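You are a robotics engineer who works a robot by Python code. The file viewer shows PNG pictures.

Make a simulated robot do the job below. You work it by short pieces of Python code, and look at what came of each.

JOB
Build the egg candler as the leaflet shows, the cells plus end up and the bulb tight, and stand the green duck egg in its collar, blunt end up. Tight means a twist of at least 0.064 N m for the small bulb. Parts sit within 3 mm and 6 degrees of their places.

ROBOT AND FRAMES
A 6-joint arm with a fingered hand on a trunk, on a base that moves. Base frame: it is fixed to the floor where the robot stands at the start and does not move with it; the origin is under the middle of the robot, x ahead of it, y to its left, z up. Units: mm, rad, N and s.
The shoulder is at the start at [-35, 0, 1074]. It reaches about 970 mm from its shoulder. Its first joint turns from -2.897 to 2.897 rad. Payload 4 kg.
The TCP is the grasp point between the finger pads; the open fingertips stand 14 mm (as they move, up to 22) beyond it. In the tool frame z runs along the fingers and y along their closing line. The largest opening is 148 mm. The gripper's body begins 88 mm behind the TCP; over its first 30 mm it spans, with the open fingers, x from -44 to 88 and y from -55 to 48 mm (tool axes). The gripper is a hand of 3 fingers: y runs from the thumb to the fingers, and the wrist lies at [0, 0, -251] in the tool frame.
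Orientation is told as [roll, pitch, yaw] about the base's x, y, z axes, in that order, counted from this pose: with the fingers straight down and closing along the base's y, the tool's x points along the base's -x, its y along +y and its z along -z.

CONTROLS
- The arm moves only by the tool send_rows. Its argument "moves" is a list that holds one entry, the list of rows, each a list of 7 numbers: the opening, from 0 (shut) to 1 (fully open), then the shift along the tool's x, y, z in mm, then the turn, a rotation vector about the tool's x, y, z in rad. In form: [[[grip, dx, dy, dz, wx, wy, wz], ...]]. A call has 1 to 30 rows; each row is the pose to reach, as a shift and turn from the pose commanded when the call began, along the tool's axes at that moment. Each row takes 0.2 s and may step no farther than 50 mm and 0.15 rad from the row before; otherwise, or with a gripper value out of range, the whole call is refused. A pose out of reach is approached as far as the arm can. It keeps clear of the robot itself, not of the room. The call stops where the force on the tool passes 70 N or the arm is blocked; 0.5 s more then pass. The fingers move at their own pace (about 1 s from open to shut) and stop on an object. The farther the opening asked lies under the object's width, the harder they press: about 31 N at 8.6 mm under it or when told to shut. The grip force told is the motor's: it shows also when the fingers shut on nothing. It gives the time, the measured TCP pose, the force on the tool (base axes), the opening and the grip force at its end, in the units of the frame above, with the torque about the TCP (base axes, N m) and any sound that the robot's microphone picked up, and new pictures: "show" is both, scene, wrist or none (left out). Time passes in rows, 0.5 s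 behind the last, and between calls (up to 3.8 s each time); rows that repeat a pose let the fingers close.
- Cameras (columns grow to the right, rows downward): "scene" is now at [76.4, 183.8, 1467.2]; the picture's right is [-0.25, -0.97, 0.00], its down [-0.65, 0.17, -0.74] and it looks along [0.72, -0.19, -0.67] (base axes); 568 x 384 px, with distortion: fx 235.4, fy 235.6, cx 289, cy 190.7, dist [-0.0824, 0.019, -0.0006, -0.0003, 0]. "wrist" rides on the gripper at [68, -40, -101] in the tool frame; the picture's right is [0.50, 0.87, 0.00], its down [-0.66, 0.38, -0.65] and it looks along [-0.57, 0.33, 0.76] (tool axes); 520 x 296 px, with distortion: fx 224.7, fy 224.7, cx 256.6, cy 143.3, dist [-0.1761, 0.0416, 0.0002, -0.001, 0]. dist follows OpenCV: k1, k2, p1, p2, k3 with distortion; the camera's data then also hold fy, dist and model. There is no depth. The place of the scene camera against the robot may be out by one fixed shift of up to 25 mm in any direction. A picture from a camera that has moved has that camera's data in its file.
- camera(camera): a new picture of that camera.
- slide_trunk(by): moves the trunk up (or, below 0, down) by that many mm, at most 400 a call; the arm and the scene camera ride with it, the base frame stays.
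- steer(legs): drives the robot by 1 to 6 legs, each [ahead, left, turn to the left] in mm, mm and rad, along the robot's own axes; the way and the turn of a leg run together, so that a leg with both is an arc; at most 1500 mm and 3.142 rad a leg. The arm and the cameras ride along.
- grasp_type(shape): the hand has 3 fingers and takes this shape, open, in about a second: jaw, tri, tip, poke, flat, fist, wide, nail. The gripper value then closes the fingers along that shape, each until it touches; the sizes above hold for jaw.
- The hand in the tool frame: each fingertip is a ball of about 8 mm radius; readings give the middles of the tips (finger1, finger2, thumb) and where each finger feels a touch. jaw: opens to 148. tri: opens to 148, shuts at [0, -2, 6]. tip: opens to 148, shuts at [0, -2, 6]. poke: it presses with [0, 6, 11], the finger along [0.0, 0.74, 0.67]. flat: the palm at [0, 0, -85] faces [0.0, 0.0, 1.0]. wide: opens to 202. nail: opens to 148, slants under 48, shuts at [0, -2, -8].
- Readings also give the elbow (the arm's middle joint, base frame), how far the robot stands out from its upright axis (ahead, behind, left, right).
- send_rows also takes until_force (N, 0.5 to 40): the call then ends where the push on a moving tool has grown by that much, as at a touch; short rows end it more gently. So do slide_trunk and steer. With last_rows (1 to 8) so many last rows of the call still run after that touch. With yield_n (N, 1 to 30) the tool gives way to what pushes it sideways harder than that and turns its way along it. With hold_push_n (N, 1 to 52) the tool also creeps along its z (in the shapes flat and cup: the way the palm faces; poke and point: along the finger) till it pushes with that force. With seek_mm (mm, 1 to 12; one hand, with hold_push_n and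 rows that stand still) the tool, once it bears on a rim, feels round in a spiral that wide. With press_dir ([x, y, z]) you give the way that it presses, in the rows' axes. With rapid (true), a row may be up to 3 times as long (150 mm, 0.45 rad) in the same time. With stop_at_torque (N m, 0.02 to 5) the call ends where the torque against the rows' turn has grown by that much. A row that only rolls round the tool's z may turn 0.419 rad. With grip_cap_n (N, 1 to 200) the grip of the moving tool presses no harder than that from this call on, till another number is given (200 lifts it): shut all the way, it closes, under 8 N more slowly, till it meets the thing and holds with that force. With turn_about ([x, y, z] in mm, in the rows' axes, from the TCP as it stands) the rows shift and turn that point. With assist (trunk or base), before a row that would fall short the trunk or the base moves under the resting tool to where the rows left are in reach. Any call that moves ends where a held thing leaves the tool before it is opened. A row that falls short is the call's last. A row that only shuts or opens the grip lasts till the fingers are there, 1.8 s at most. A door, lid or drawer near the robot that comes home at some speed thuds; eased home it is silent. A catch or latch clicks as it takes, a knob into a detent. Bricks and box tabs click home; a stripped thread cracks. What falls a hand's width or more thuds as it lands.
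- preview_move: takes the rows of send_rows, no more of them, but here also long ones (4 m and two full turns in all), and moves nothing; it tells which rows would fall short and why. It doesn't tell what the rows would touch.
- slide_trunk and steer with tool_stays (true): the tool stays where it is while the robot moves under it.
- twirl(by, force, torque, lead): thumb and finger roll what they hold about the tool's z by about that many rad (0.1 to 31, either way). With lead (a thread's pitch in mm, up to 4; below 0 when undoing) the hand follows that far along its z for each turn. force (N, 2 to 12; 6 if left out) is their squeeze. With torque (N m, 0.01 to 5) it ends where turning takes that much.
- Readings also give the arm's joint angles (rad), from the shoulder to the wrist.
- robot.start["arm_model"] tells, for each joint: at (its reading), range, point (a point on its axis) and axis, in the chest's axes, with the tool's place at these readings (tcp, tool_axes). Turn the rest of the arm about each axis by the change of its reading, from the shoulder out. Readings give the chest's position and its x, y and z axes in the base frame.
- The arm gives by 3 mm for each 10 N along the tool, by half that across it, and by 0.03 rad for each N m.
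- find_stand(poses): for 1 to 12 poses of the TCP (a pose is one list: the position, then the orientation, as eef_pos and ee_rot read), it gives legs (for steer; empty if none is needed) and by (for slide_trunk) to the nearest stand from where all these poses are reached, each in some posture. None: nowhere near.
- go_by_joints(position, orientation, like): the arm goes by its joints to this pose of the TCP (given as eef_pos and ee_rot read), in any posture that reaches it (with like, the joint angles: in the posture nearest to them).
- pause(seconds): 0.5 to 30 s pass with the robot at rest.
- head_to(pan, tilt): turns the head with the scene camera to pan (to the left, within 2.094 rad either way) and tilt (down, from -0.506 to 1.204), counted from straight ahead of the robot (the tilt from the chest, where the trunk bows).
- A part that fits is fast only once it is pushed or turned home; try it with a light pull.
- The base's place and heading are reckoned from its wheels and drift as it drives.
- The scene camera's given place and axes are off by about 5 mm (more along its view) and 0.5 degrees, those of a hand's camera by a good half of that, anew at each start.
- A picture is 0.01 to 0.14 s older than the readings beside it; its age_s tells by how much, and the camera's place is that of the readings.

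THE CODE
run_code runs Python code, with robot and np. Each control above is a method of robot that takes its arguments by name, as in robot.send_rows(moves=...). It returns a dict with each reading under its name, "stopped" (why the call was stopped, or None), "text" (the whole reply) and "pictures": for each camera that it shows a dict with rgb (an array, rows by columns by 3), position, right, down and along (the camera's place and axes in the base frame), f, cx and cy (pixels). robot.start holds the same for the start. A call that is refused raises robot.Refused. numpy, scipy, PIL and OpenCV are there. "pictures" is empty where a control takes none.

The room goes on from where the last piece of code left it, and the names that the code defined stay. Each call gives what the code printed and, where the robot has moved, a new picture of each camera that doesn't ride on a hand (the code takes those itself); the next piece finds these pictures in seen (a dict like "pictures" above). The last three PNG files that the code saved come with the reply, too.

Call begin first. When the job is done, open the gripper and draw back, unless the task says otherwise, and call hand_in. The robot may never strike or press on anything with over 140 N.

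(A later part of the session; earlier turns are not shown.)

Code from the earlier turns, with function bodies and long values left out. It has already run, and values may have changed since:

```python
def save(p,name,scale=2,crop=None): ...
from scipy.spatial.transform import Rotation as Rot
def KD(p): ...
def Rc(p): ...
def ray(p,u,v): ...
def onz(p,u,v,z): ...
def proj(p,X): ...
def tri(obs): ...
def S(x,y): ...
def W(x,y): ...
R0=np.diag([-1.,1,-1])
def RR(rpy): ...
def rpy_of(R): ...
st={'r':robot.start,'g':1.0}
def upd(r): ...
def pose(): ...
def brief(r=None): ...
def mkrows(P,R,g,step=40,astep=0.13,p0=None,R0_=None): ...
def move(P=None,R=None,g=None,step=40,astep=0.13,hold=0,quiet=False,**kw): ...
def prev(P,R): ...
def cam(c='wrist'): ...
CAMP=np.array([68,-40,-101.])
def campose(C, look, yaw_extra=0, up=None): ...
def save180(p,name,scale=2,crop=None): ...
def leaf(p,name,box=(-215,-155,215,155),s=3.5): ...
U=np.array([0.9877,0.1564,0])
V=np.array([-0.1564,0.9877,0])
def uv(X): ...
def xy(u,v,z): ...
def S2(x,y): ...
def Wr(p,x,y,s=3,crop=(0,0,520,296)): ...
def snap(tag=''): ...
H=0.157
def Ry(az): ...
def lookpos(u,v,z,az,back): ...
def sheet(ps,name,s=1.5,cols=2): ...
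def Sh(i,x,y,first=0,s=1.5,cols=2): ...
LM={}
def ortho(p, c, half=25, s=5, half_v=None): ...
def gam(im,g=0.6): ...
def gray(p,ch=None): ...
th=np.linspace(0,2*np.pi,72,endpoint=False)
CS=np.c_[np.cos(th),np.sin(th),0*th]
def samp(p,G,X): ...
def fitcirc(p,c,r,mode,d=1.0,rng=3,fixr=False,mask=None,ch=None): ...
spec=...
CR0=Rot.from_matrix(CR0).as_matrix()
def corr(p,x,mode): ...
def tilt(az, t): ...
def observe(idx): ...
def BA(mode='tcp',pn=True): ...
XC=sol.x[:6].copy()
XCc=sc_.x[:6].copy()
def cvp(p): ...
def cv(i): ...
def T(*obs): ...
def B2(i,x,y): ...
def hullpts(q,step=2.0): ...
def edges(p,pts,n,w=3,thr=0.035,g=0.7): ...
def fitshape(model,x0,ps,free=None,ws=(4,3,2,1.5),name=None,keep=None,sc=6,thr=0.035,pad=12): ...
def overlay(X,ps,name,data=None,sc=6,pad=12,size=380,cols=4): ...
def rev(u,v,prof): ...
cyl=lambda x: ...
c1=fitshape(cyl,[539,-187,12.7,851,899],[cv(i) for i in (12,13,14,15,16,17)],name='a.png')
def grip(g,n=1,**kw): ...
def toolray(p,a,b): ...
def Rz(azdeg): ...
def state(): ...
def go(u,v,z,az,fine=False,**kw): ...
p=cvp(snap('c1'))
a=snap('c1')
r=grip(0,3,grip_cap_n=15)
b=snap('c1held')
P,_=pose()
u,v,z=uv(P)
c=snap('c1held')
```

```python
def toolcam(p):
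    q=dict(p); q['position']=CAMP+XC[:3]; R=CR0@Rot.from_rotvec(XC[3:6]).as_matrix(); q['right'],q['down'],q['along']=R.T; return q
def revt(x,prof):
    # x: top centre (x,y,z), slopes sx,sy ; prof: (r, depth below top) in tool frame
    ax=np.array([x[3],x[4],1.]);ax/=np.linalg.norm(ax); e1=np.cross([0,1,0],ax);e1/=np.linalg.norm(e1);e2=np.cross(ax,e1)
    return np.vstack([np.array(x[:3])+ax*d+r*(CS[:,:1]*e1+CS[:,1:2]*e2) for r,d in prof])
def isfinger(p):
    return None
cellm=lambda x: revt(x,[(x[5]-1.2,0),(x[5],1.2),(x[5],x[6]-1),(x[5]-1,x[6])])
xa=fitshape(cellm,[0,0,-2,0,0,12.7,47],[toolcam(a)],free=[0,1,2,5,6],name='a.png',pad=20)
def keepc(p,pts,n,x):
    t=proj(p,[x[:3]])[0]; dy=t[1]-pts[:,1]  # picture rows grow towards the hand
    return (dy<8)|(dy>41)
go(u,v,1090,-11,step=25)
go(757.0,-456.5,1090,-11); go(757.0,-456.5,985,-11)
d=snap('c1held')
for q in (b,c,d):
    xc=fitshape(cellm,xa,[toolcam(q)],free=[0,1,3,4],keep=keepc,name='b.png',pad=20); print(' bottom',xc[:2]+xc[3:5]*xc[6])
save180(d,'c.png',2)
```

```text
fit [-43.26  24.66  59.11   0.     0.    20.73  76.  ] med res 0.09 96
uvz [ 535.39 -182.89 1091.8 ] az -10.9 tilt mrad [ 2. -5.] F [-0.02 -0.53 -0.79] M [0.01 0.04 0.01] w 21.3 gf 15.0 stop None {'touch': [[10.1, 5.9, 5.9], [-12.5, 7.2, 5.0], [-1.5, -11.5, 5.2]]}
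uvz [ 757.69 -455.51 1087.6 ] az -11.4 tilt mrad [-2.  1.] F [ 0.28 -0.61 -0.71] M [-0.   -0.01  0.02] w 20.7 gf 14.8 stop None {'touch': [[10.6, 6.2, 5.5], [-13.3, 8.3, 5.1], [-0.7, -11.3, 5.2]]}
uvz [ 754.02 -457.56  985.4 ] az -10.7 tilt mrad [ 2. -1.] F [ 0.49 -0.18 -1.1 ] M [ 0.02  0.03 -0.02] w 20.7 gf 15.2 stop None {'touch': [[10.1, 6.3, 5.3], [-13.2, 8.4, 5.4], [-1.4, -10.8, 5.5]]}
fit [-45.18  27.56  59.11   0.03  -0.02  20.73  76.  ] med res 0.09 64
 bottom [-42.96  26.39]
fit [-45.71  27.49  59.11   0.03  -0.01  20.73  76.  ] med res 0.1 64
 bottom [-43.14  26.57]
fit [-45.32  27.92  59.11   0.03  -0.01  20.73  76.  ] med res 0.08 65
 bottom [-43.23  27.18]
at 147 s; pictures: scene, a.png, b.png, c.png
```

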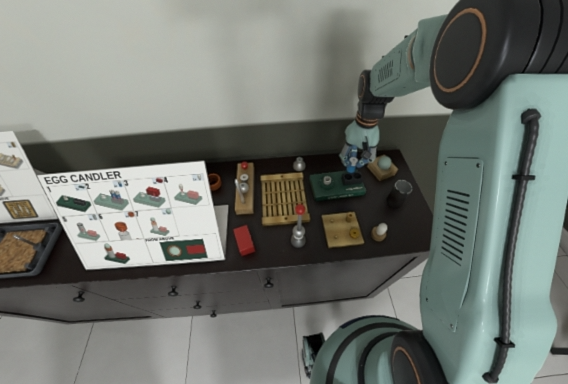

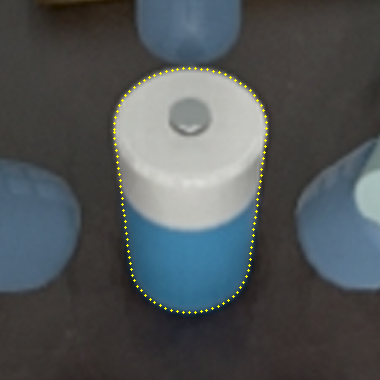

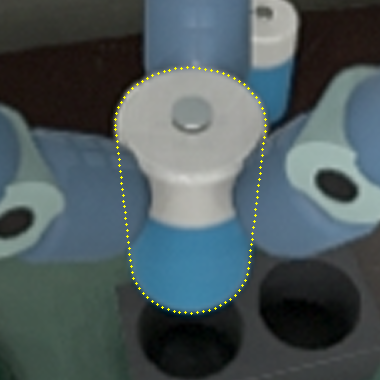

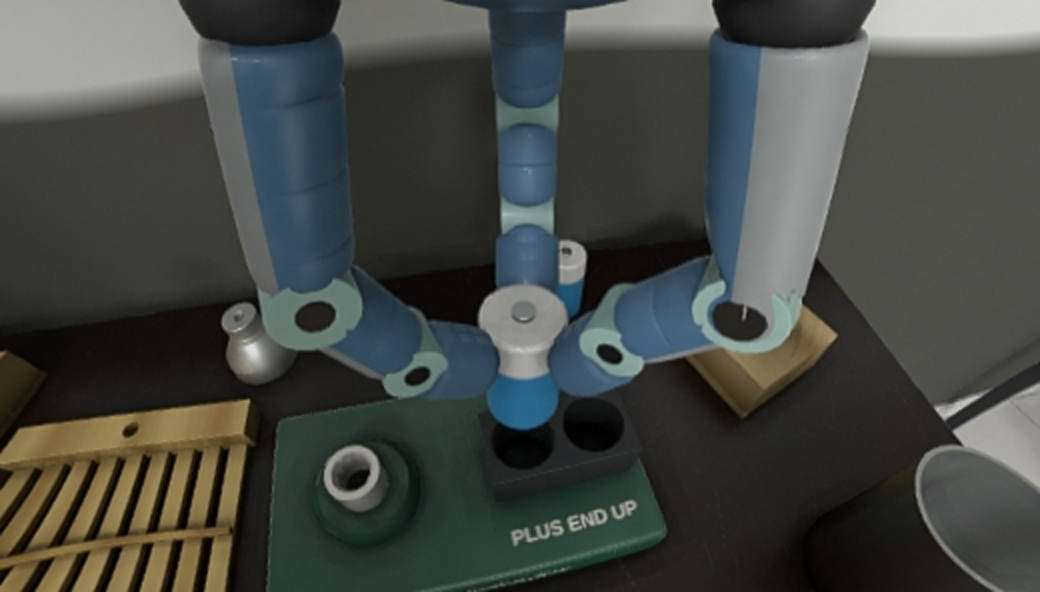

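```python
xa=fitshape(cellm,[0,0,-1.9,0,0,12.8,47],[toolcam(a)],free=[0,1,5,6])
for q in (b,c,d):
    xc=fitshape(cellm,xa,[toolcam(q)],free=[0,1,3,4],keep=keepc); print(' bottom',xc[:2]+xc[3:5]*xc[6])
def holes(p,ks=('h1','h2','socket')):
    out={}
    for k in ks:
        c_,r_,s_=fitcirc(p,LM[k],spec[k][0],spec[k][1],rng=2); out[k]=c_; print(k,uv(c_),'d',uv(c_-LM[k])[:2],round(r_,2),round(s_,2))
    return out
holes(cvp(d)); holes(corr(d,XC,'tcp')); holes(corr(d,XCc,'cam'))
def foot(xc,L):  # foot point and axis of held thing in tool frame
    ax=np.array([xc[3],xc[4],1.]);ax/=np.linalg.norm(ax); return np.array(xc[:3])+ax*L,ax
def upright(az,ax):
    R=Rz(az); a=R@ax; w=np.cross(a,[0,0,-1.]); return Rot.from_rotvec(w).as_matrix()@R
def place(pt_tool,target,R,**kw):
    P=np.array(target)-R@pt_tool; r=go(*uv(P),R,**kw); P,Rn=pose(); print('   point at',uv(P+Rn@pt_tool),'err',uv(P+Rn@pt_tool-target)); return r
ft,ax=foot(xc,xc[6]); Rc1=upright(-11,ax); print(ft,ax)
```

```text
fit [-0.47  0.19 -1.9   0.    0.   12.86 48.  ] med res 0.09 96
fit [-1.72  1.94 -1.9   0.03 -0.01 12.86 48.  ] med res 0.1 64
 bottom [-0.23  1.32]
fit [-1.96  2.02 -1.9   0.03 -0.01 12.86 48.  ] med res 0.1 64
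 bottom [-0.43  1.3 ]
fit [-1.74  2.25 -1.9   0.03 -0.01 12.86 48.  ] med res 0.09 64
 bottom [-0.46  1.72]
h1 [ 756.07 -456.36  903.79] d [-0.9   0.18] 13.33 0.2
h2 [ 758.04 -488.5   903.78] d [-0.59  0.  ] 13.48 0.28
socket [ 752.89 -382.13  905.16] d [-0.55  0.59] 10.37 0.6
h1 [ 755.5  -456.49  903.79] d [-1.48  0.05] 13.28 0.2
h2 [ 757.47 -488.53  903.78] d [-1.15 -0.03] 13.44 0.28
socket [ 752.28 -382.52  905.16] d [-1.17  0.2 ] 10.34 0.6
h1 [ 756.64 -456.22  903.79] d [-0.34  0.32] 13.39 0.2
h2 [ 758.6  -488.46  903.78] d [-0.02  0.04] 13.53 0.28
socket [ 753.51 -381.73  905.16] d [0.07 0.99] 10.42 0.6
[-0.46  1.72 46.08] [ 0.03 -0.01  1.  ]
at 147 s; pictures: none, as the robot has not moved
```

```python
place(ft,LM['h1']+[0,0,15],Rc1,step=10,fine=True)
place(ft,LM['h1']+[0,0,4],Rc1,step=4,fine=True,until_force=3)
e=snap('c1held'); h=holes(corr(e,XC,'tcp'),('h2','socket'))
xc=fitshape(cellm,xc,[toolcam(e)],free=[0,1,3,4],keep=keepc); ft,ax=foot(xc,xc[6]); print(ft)
save180(e,'a.png',6,(160,10,360,170))
```

```text
uvz [ 755.35 -457.47  964.6 ] az -11.1 tilt mrad [35. -4.] F [ 0.23  0.05 -0.81] M [-0.01  0.02  0.02] w 20.5 gf 15.1 stop None {'touch': [[11.0, 5.6, 6.9], [-12.9, 7.5, 5.4], [-1.2, -10.8, 5.1]]}
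   point at [ 758.45 -456.65  918.6 ] err [ 1.47 -0.12 -0.19]
uvz [ 755.33 -456.96  955.2 ] az -11.1 tilt mrad [ 32. -11.] F [-0.06  0.17 -0.73] M [0.   0.   0.02] w 20.8 gf 14.8 stop None {'touch': [[11.2, 5.8, 5.5], [-13.1, 7.7, 4.7], [-0.9, -10.4, 5.1]]}
   point at [ 758.28 -456.45  909.18] err [1.31 0.09 1.4 ]
h2 [ 757.45 -488.15  903.78] d [-1.17  0.35] 12.74 0.2
socket [ 753.65 -381.96  905.16] d [0.21 0.76] 10.43 0.67
fit [-1.64  2.32 -1.9   0.02 -0.02 12.86 48.  ] med res 0.11 64
[-0.53  1.59 46.08]
at 153 s; pictures: scene, a.png
```

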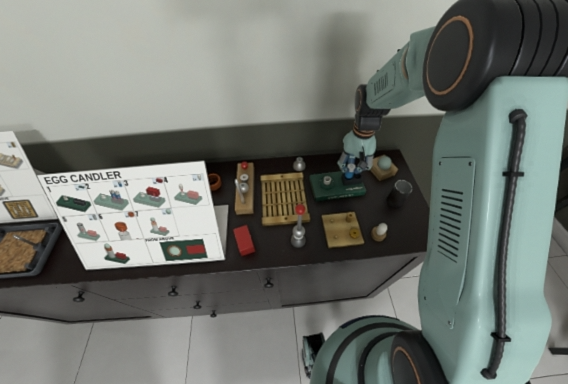

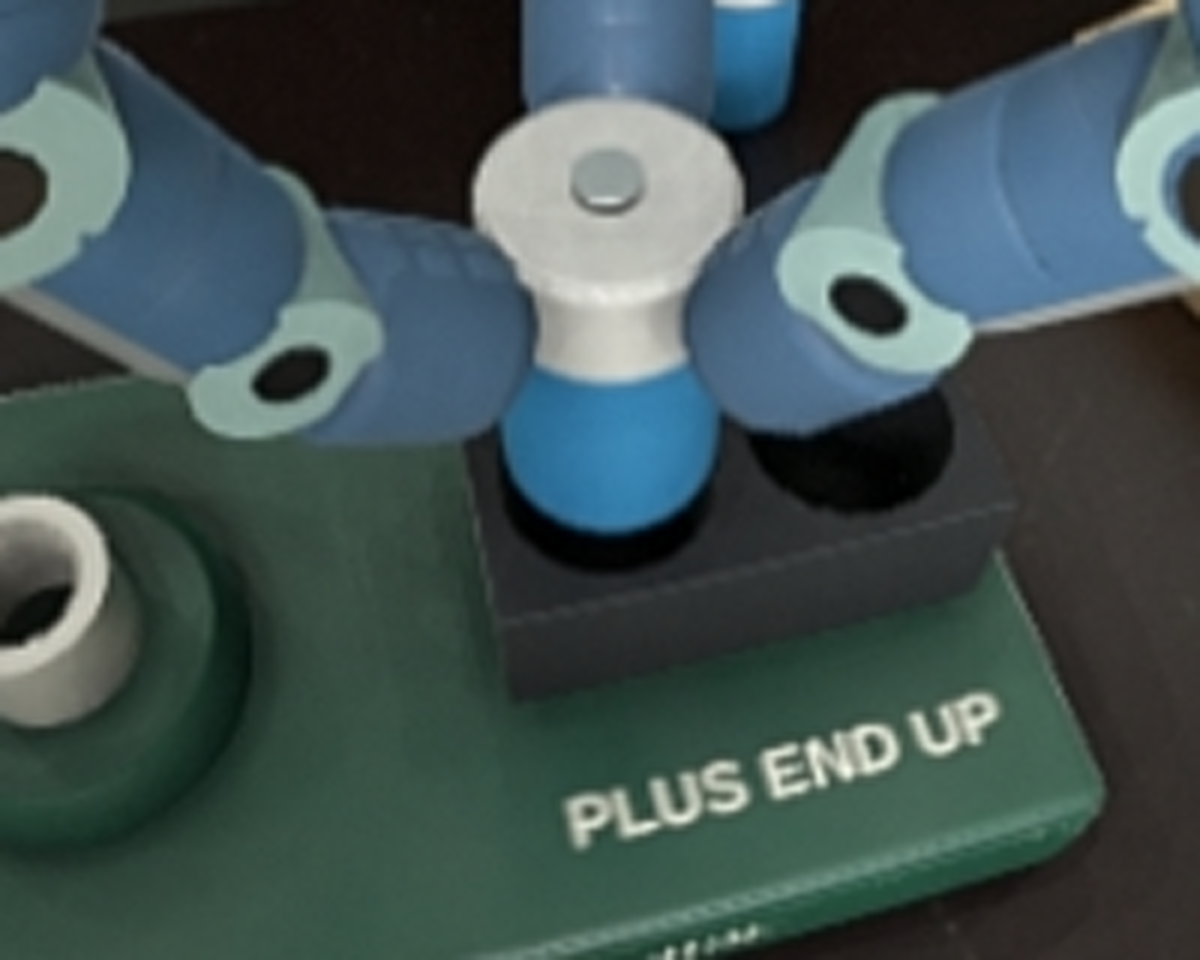

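```python
def rel(du,dv,dz,n=1,hold=2,w=None,g=None,show_state=True,**kw):
    P,Rn=pose(); d=Rn.T@xy(du,dv,dz); ww=np.zeros(3) if w is None else Rn.T@xy(*w)
    if g is not None: st['g']=g
    rows=[[float(st['g'])]+[float(t) for t in d*(i+1)/n]+[float(t) for t in ww*(i+1)/n] for i in range(n)]; rows+=[rows[-1]]*hold
    r=upd(robot.send_rows(moves=[rows],**kw))
    if show_state: state()
    return r
def where(pt,target):
    P,Rn=pose(); e=uv(P+Rn@pt-target); print('   err',e); return e
rel(-1.3,0.2,-3,n=2); where(ft,LM['h1'])
e=snap('c1held'); h=holes(corr(e,XC,'tcp'),('socket',)); h=holes(corr(e,XCc,'cam'),('socket',))
save180(e,'a.png',6,(160,10,360,170))
```

```text
uvz [ 752.34 -456.69  952.5 ] az -11.1 tilt mrad [ 33. -12.] F [ 0.28  0.1  -0.99] M [ 0.01 -0.03  0.  ] w 20.8 gf 14.5 stop None {'touch': [[10.7, 6.5, 5.9], [-13.2, 7.6, 4.6], [-0.8, -10.9, 5.5]]}
   err [-1.65  0.15  2.7 ]
socket [ 752.92 -382.61  905.16] d [-0.53  0.11] 10.41 0.65
socket [ 753.86 -381.05  905.16] d [0.42 1.67] 10.51 0.65
at 154 s; pictures: scene, a.png
```

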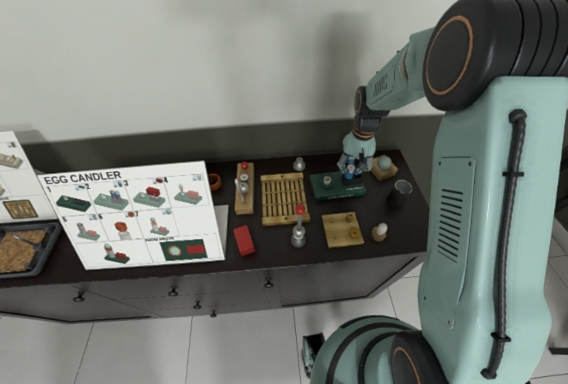

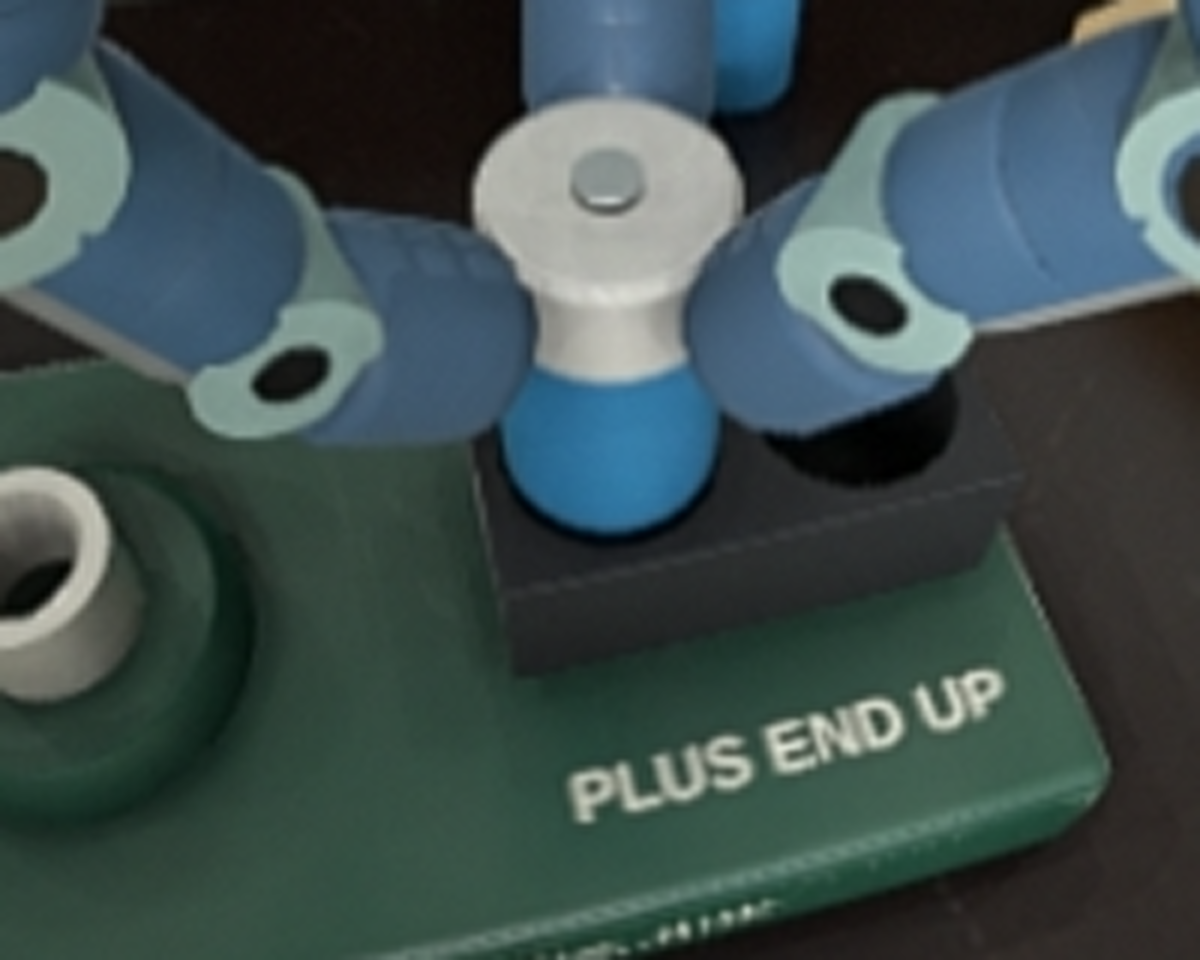

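```python
rel(0.8,0,-1,n=1); where(ft,LM['h1'])
r=rel(0,0,-8,n=8,until_force=3); where(ft,LM['h1'])
e=snap('c1held'); h=holes(corr(e,XC,'tcp'),('socket',)); 
save180(e,'a.png',6,(160,10,360,170))
```

```text
uvz [ 753.4  -456.35  951.1 ] az -11.1 tilt mrad [ 32. -11.] F [ 0.36  0.09 -0.97] M [ 0.03 -0.01  0.  ] w 20.8 gf 14.6 stop None {'touch': [[11.2, 6.3, 6.1], [-12.8, 8.2, 4.6], [-0.6, -10.9, 5.3]]}
   err [-0.65  0.55  1.29]
uvz [ 753.79 -455.2   944.2 ] az -11.1 tilt mrad [ 32. -11.] F [ 0.13  0.27 -0.52] M [-0.02  0.04  0.03] w 20.8 gf 14.7 stop None {'touch': [[11.3, 6.1, 5.9], [-13.2, 7.5, 5.4], [-1.3, -11.7, 5.3]]}
   err [-0.27  1.71 -5.61]
socket [ 753.85 -380.34  905.16] d [0.4  2.38] 10.54 0.66
at 158 s; pictures: scene, a.png
```

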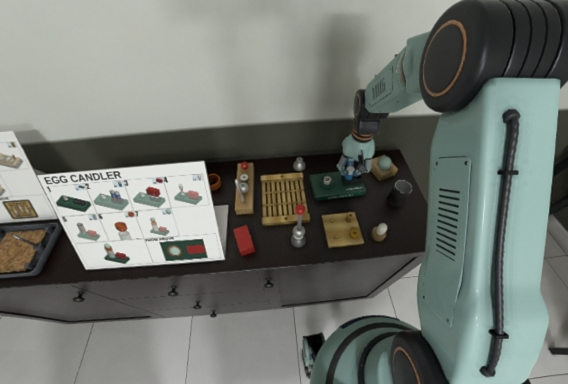

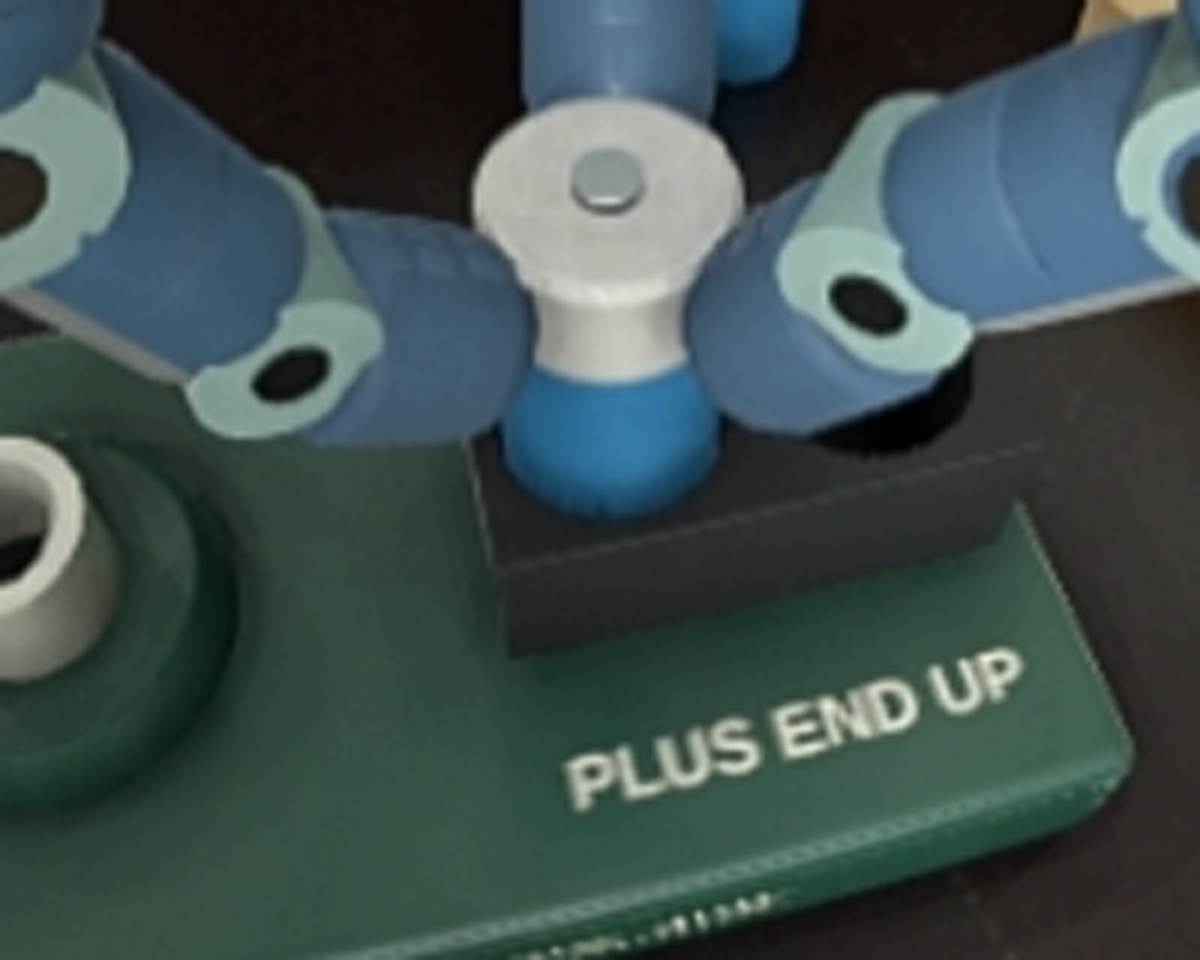

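```python
r=rel(0,-0.3,-25,n=16,until_force=4); where(ft,LM['h1']); print(r['text'])
e=snap('c1held'); save180(e,'a.png',6,(160,10,360,170))
```

```text
uvz [ 754.71 -455.75  924.  ] az -11.1 tilt mrad [ 33. -11.] F [-0.63 -0.81  1.4 ] M [-0.01  0.02  0.  ] w 21.2 gf 15.2 stop stopped in row 15: the force on the tool changed by as much as was asked; the commanded pose now lies on the row's line, as far along as the tool got {'touch': [[10.7, 5.1, 5.0], [-12.3, 7.9, 5.4], [-0.3, -10.4, 5.1]], 'stopped in row 15': "the force on the tool changed by as much as was asked; the commanded pose now lies on the row's line, as far along as the tool got"}
   err [  0.72   1.16 -25.8 ]
time_s: 161.5
eef_pos: [816.7, -332.1, 924.0]
ee_rot: [0.014, -0.032, -0.561]
wrist_force: [-0.5, -0.9, 1.4]
moment: [-0.01, 0.02, 0.0]
width: 21.2
gripper_force: 15.2
shape: tri
fingertips: [[15.1, 8.8, 5.3], [-17.0, 9.5, 5.0], [0.5, -16.1, 4.2]]
touch: [[10.7, 5.1, 5.0], [-12.3, 7.9, 5.4], [-0.3, -10.4, 5.1]]
joint angles: [0.091, 0.649, 0.0, 1.7, -0.002, 0.674, -0.937]
elbow: [555.4, -347.1, 1414.4]
joints allow a turn about the tool's z of: [3.84, -2.094]
trunk travel left (down, up): [-307.0, 10.0]
robot x, y, heading: [287.7, -369.5, 0.165]
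stands out: [589.0, 260.0, 341.0, 260.0]
chest position: [247.3, -374.5, 1163.2]
chest axes: [[0.9831, 0.1613, -0.0862], [-0.1619, 0.9868, 0.0], [0.0851, 0.0139, 0.9963]]
head pan, tilt: [-0.101, 0.949]
stopped in row 15: the force on the tool changed by as much as was asked; the commanded pose now lies on the row's line, as far along as the tool got
at 161 s; pictures: scene, a.png
```

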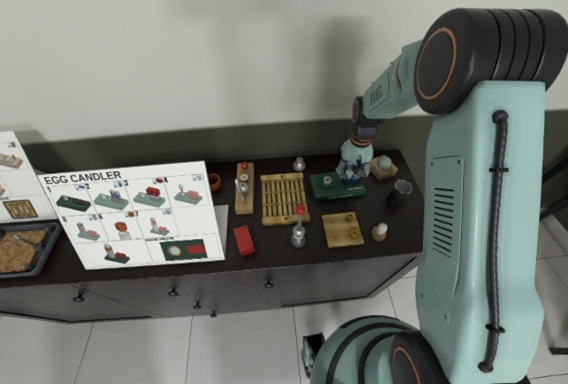

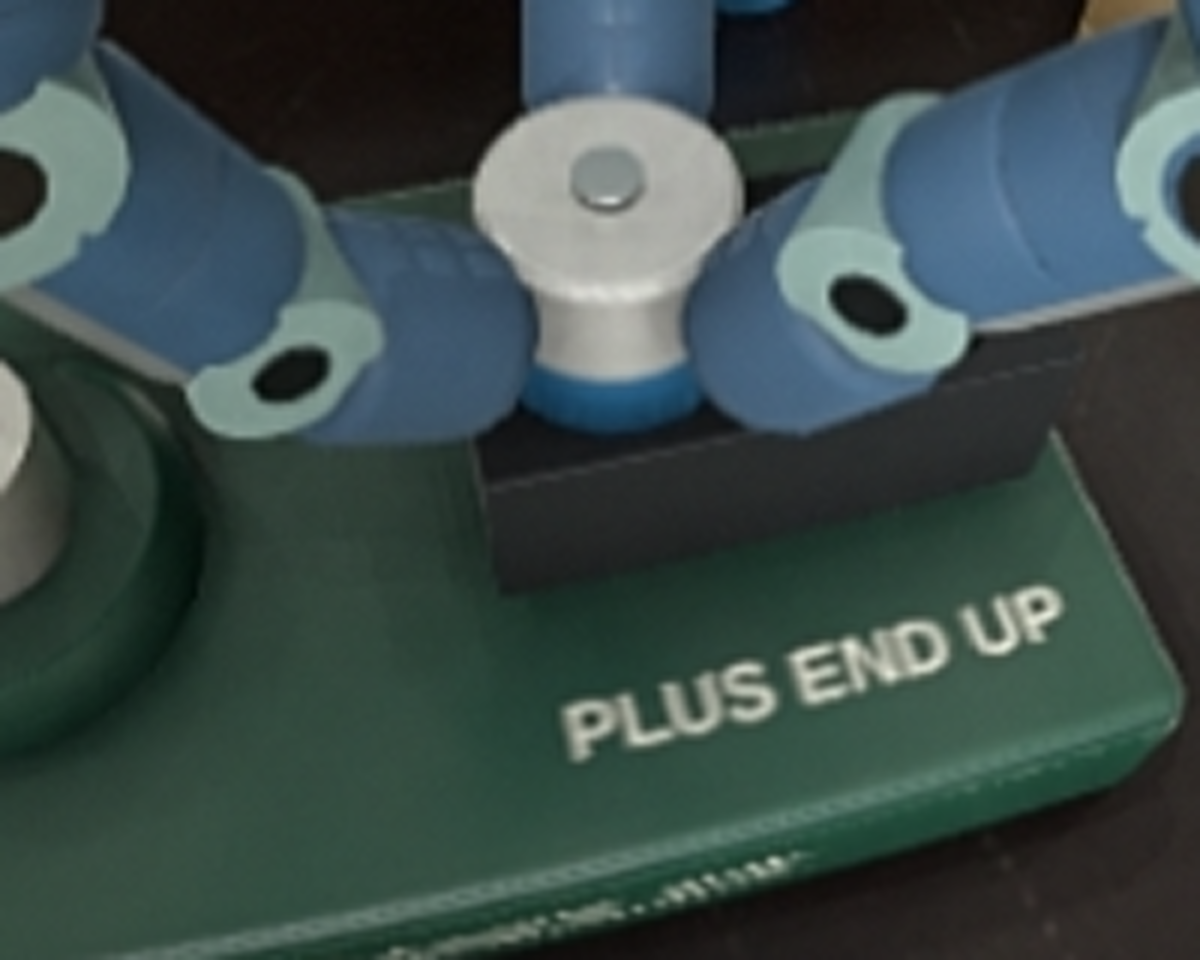

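```python
r=rel(0,0,-4,n=8,until_force=7); where(ft,LM['h1'])
r=rel(0,0,1.5,n=1)
grip(0.27,3); state()
rel(0,0,45,n=4)
go(790,-470,1000,30)
e=snap('c1in'); x=fitshape(cyl,[757,-456.5,12.9,904,926],[cvp(e)],free=[0,4],name='b.png'); save180(e,'a.png',2)
```

```text
uvz [ 755.74 -456.31  921.8 ] az -11.1 tilt mrad [ 35. -11.] F [ 0.07 -0.01  7.33] M [ 0.04  0.04 -0.03] w 21.3 gf 15.1 stop None {'touch': [[10.6, 5.2, 4.6], [-13.4, 8.1, 4.5], [-1.4, -10.7, 5.6]]}
   err [  1.84   0.57 -28.  ]
uvz [ 755.74 -456.31  921.9 ] az -11.1 tilt mrad [ 35. -10.] F [-0.17 -0.01  5.1 ] M [-0.01  0.06 -0.03] w 21.3 gf 14.5 stop None {'touch': [[11.2, 5.6, 5.2], [-13.6, 7.8, 5.0], [-0.6, -10.7, 5.3]]}
uvz [ 755.74 -456.31  922.  ] az -11.1 tilt mrad [ 35. -11.] F [-0.01 -0.05  0.59] M [-0.06 -0.   -0.02] w 40.9 gf 0.0 stop None {}
uvz [ 754.54 -456.23  966.4 ] az -11.1 tilt mrad [ 35. -11.] F [-0.01 -0.18  0.34] M [-0.02  0.03  0.02] w 40.9 gf 0.1 stop None {}
uvz [ 789.78 -469.6   999.5 ] az 30.0 tilt mrad [-4.  4.] F [ 0.27 -0.05  0.07] M [0.02 0.02 0.02] w 40.9 gf 0.1 stop None {}
fit [ 756.41 -456.5    12.9   904.    927.53] med res 0.1 47
at 170 s; pictures: scene, b.png, a.png
```

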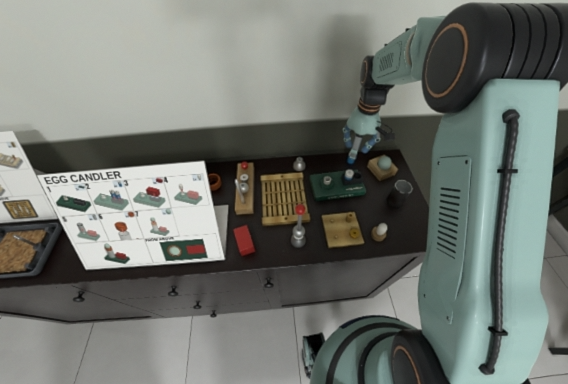

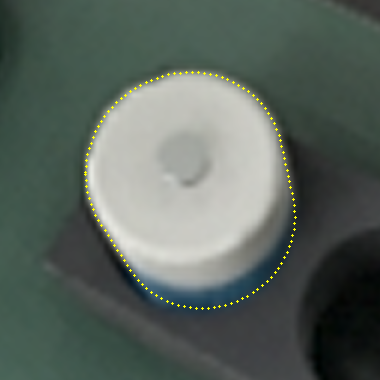

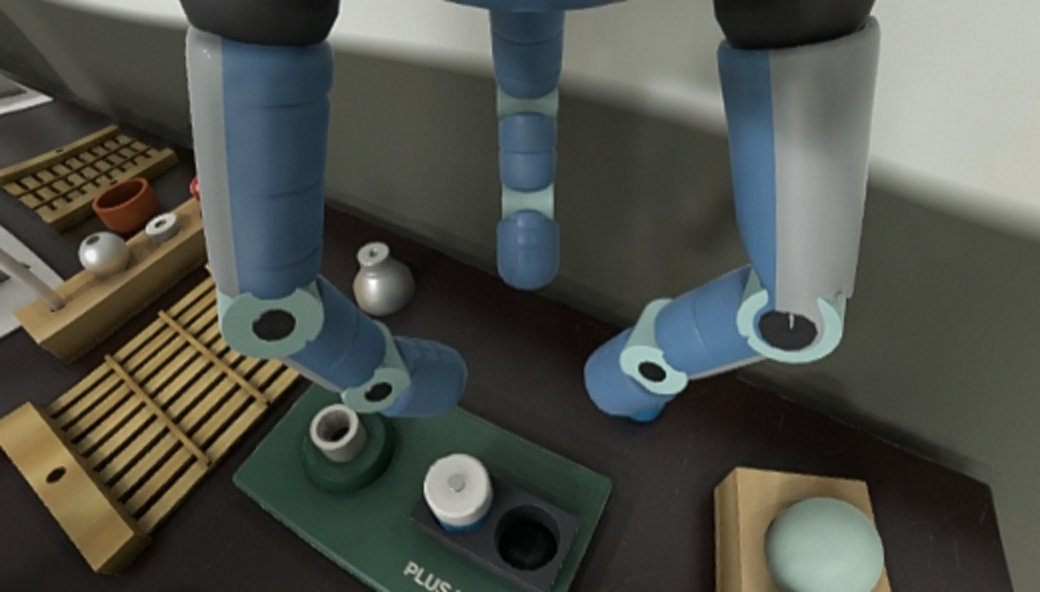

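```python
grip(0.29,1)
go(850,-500,985,60)
go(872.5,-504.6,965,60,step=8,until_force=3)
e0=snap('c2')
go(872.5,-504.6,935,60,step=10,until_force=3)
e=snap('c2'); x=fitshape(cyl,[872.8,-504.6,12.9,853.5,900],[cvp(e),cvp(e0)],free=[0,1],name='b.png',pad=30); save180(e,'a.png',2)
print(st['r']['joint angles'])
```

```text
uvz [ 850.91 -500.44  984.7 ] az 60.1 tilt mrad [-1. -5.] F [ 0.29  0.11 -0.02] M [-0.02 -0.03  0.  ] w 43.5 gf 0.1 stop None {}
uvz [ 871.18 -504.77  966.6 ] az 60.1 tilt mrad [-1. -5.] F [ 0.46 -0.12 -0.26] M [-0.01  0.    0.03] w 43.5 gf 0.0 stop None {}
uvz [ 873.76 -503.86  933.5 ] az 60.1 tilt mrad [1. 5.] F [-0.19  0.26  0.06] M [ 0.01 -0.02  0.  ] w 43.5 gf 0.1 stop None {}
fit [ 872.38 -504.08   12.9   853.5   900.  ] med res 0.19 142
[0.152, 0.958, 0.0, 1.025, 0.019, 1.075, -2.251]
at 176 s; pictures: scene, b.png, a.png
```

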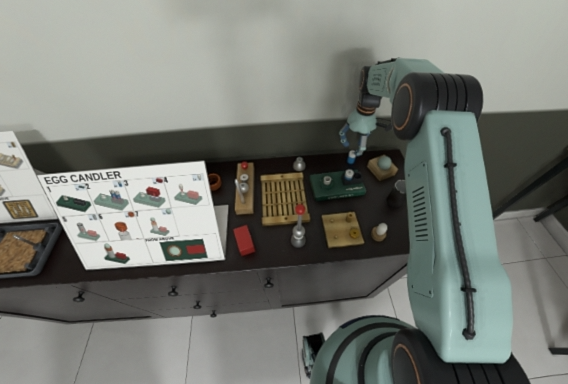

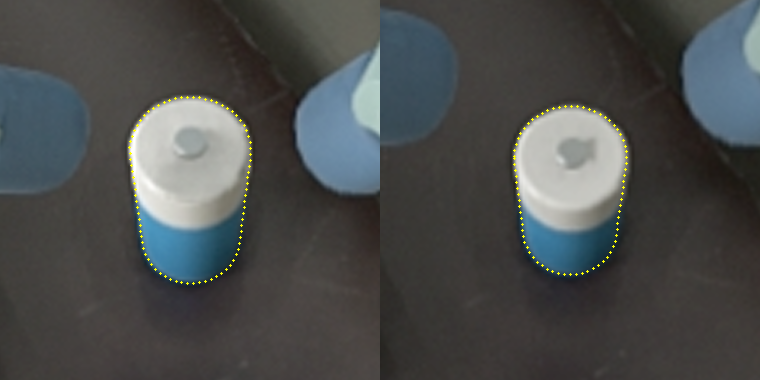

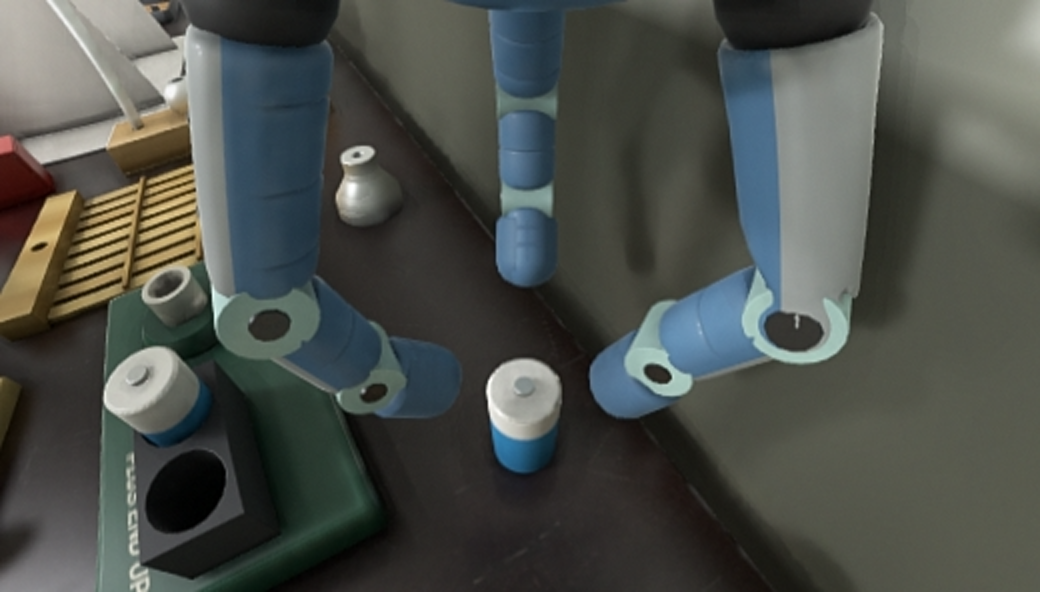

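```python
go(872.4,-504.2,898,60,step=10,until_force=3,fine=True)
a=snap('c2'); ztop=uv(a['tcp'])[2]-900.0
xa=fitshape(cellm,[0,0,ztop,0,0,12.86,48],[toolcam(a)],free=[0,1,2])
r=grip(0,3,grip_cap_n=5); r=grip(0,3,grip_cap_n=15); state()
rel(0,0,25,n=4); rel(-15,0,65,n=4)
go(758.6,-488.5,990,33)
d=snap('c2held')
xc=fitshape(cellm,xa,[toolcam(d)],free=[0,1,3,4],keep=keepc,name='b.png',pad=20); ft,ax=foot(xc,xc[6]); print(ft,ax)
save180(d,'a.png',2)
```

```text
uvz [ 873.34 -503.29  897.7 ] az 60.1 tilt mrad [1. 5.] F [-0.03  0.29 -0.31] M [0.01 0.02 0.  ] w 43.5 gf 0.0 stop None {}
fit [ 1.91 -0.85 -3.33  0.    0.   12.86 48.  ] med res 0.1 93
uvz [ 873.45 -503.2   897.5 ] az 60.1 tilt mrad [1. 5.] F [ 0.08 -0.19 -0.16] M [ 0.01 -0.   -0.01] w 21.9 gf 10.7 stop None {'touch': [[12.2, 6.9, 5.7], [-12.3, 6.4, 4.8], [0.3, -12.0, 6.0]]}
uvz [ 873.93 -502.77  922.8 ] az 60.1 tilt mrad [1. 5.] F [-0.28 -0.16 -0.4 ] M [-0.01 -0.01 -0.01] w 21.8 gf 15.2 stop None {'touch': [[10.9, 7.7, 4.8], [-12.2, 6.0, 5.5], [-0.6, -12.2, 5.9]]}
uvz [ 859.87 -503.28  987.9 ] az 60.1 tilt mrad [2. 6.] F [ 0.24 -0.09 -0.47] M [ 0.01  0.03 -0.01] w 21.8 gf 14.6 stop None {'touch': [[10.5, 6.9, 6.7], [-12.3, 5.9, 4.7], [0.4, -12.3, 5.5]]}
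uvz [ 758.06 -488.98  990.3 ] az 33.0 tilt mrad [-4. -3.] F [-0.36  0.05 -0.77] M [-0.02  0.01  0.01] w 21.3 gf 15.1 stop None {'touch': [[11.1, 5.7, 5.9], [-12.1, 5.9, 5.5], [-0.6, -11.9, 5.3]]}
fit [ 0.28  0.85 -3.33 -0.    0.01 12.86 48.  ] med res 0.11 62
[ 0.1   1.5  44.67] [-0.    0.01  1.  ]
at 186 s; pictures: scene, b.png, a.png
```

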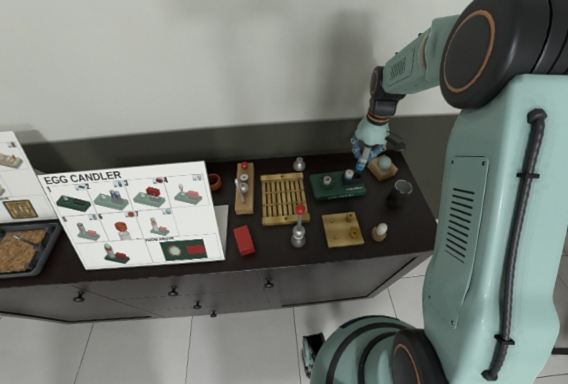

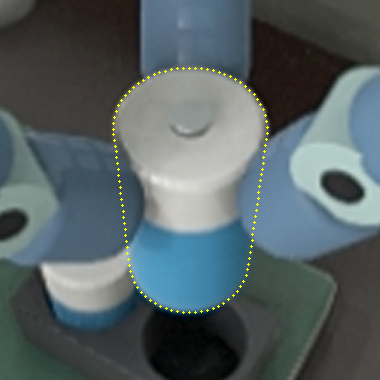

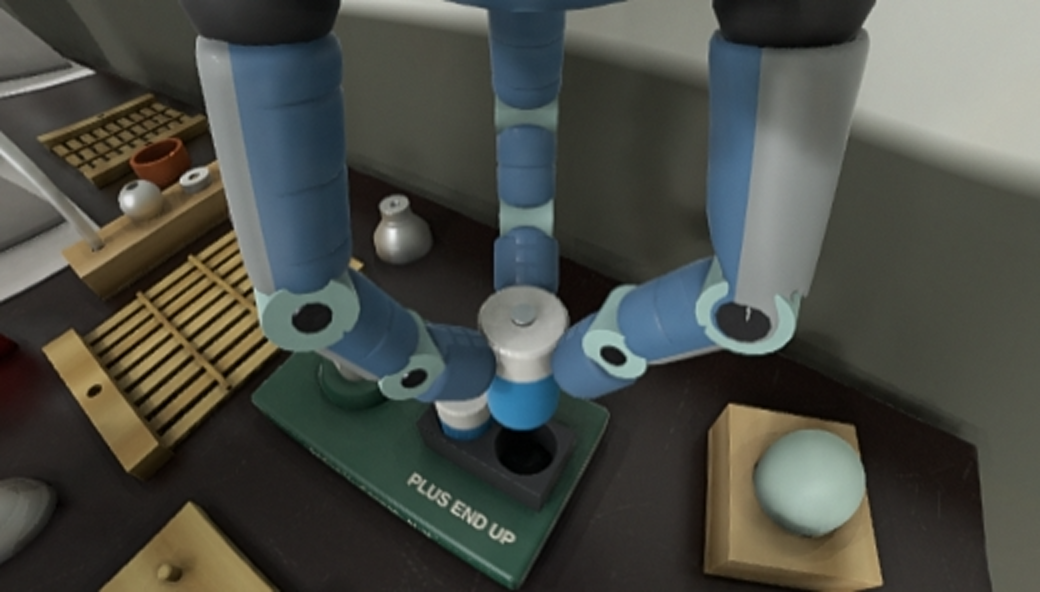

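```python
def arcmask(azdeg,half):  # directions within 'half' of the side facing the camera
    return np.cos(th-(np.radians(azdeg)+H+np.pi))>np.cos(np.radians(half))
def hole_rel(p,k,r,azdeg,half=80,mode='dark',c0=None):
    q=corr(p,XC,'tcp'); c0=LM[k] if c0 is None else c0
    c_,_,s_=fitcirc(q,c0,r,mode,rng=2,fixr=True,mask=arcmask(azdeg,half)); print('   seen',k,uv(c_),'d',uv(c_-c0)[:2],round(s_,2)); return c_
hole_rel(d,'h2',13.4,33,130)
Rc2=upright(33,ax)
place(ft,LM['h2']+[0,0,10],Rc2,step=8,until_force=3)
e=snap('c2held'); c_=hole_rel(e,'h2',13.4,33,70); er=where(ft,c_)
rel(-er[0],-er[1],-er[2]+4,n=3,until_force=3)
e=snap('c2held'); c_=hole_rel(e,'h2',13.4,33,60); er=where(ft,c_); where(ft,LM['h2'])
save180(e,'a.png',6,(160,10,360,170))
```

```text
seen h2 [ 758.12 -489.03  903.78] d [-0.5  -0.53] 0.31
uvz [ 759.14 -488.54  959.3 ] az 32.9 tilt mrad [ -7. -11.] F [ 0.1   0.28 -0.46] M [0.   0.02 0.  ] w 21.1 gf 15.1 stop None {'touch': [[11.4, 5.9, 5.8], [-11.6, 5.2, 4.8], [-1.3, -12.0, 5.9]]}
   point at [ 758.63 -487.56  914.62] err [0.01 0.94 0.84]
   seen h2 [ 758.27 -487.24  903.78] d [-0.35  1.26] 0.34
   err [ 0.36 -0.32 10.84]
uvz [ 758.17 -488.9   951.5 ] az 32.9 tilt mrad [ -7. -11.] F [ 0.01  0.32 -1.15] M [0.01 0.04 0.03] w 21.1 gf 14.7 stop None {'touch': [[10.9, 6.0, 5.5], [-12.3, 6.5, 4.7], [-1.3, -11.6, 6.5]]}
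   seen h2 [ 757.58 -487.86  903.78] d [-1.04  0.65] 0.29
   err [ 0.09 -0.06  3.04]
   err [-0.96  0.59  3.04]
at 189 s; pictures: scene, a.png
```

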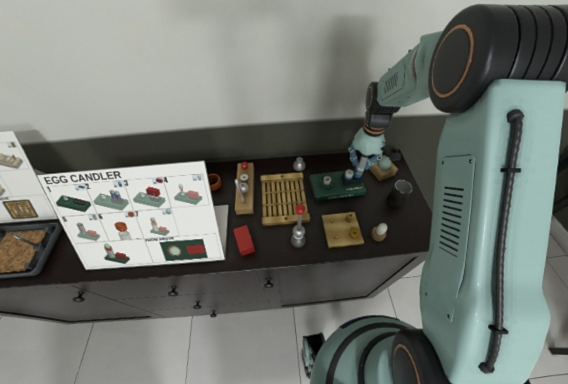

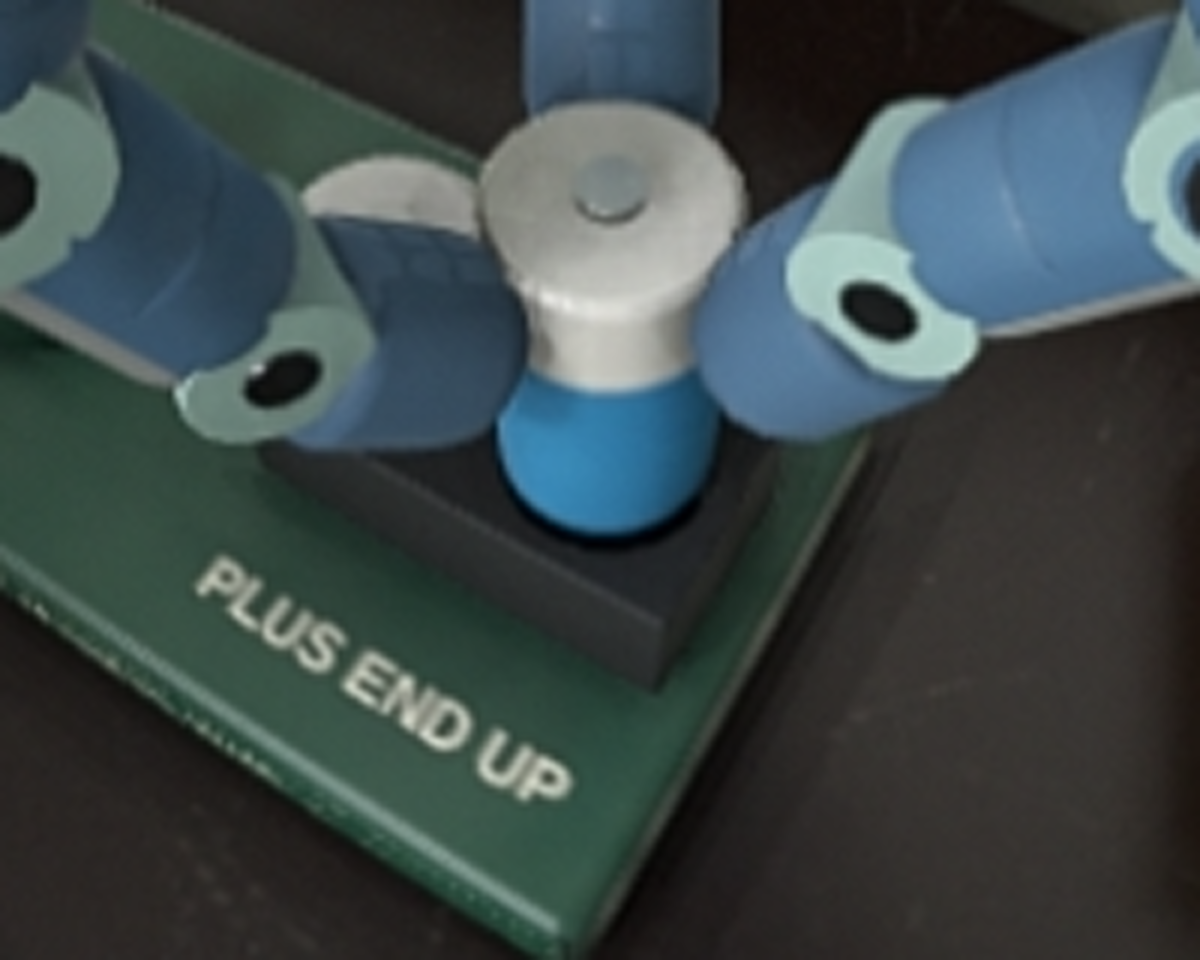

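```python
r=rel(0.3,0,-10,n=8,until_force=3); er=where(ft,LM['h2'])
if not r['stopped']:
    r=rel(0,0,-23,n=16,until_force=5); er=where(ft,LM['h2'])
e=snap('c2held'); save180(e,'a.png',6,(160,10,360,170))
```

```text
uvz [ 757.67 -490.13  942.3 ] az 32.9 tilt mrad [ -7. -11.] F [ 0.2   0.03 -0.37] M [-0.03  0.   -0.02] w 21.1 gf 15.3 stop None {'touch': [[11.5, 5.9, 6.1], [-11.8, 6.3, 5.8], [-1.9, -12.0, 6.3]]}
   err [-1.46 -0.65 -6.16]
uvz [ 758.44 -487.83  922.9 ] az 32.9 tilt mrad [ -7. -11.] F [-0.97  0.26  1.3 ] M [0.03 0.02 0.01] w 21.4 gf 14.7 stop stopped in row 16: the force on the tool changed by as much as was asked; the commanded pose now lies on the row's line, as far along as the tool got {'touch': [[11.1, 7.2, 4.9], [-11.8, 6.0, 4.8], [-1.4, -12.0, 4.3]], 'stopped in row 16': "the force on the tool changed by as much as was asked; the commanded pose now lies on the row's line, as far along as the tool got"}
   err [ -0.69   1.66 -25.56]
at 195 s; pictures: scene, a.png
```

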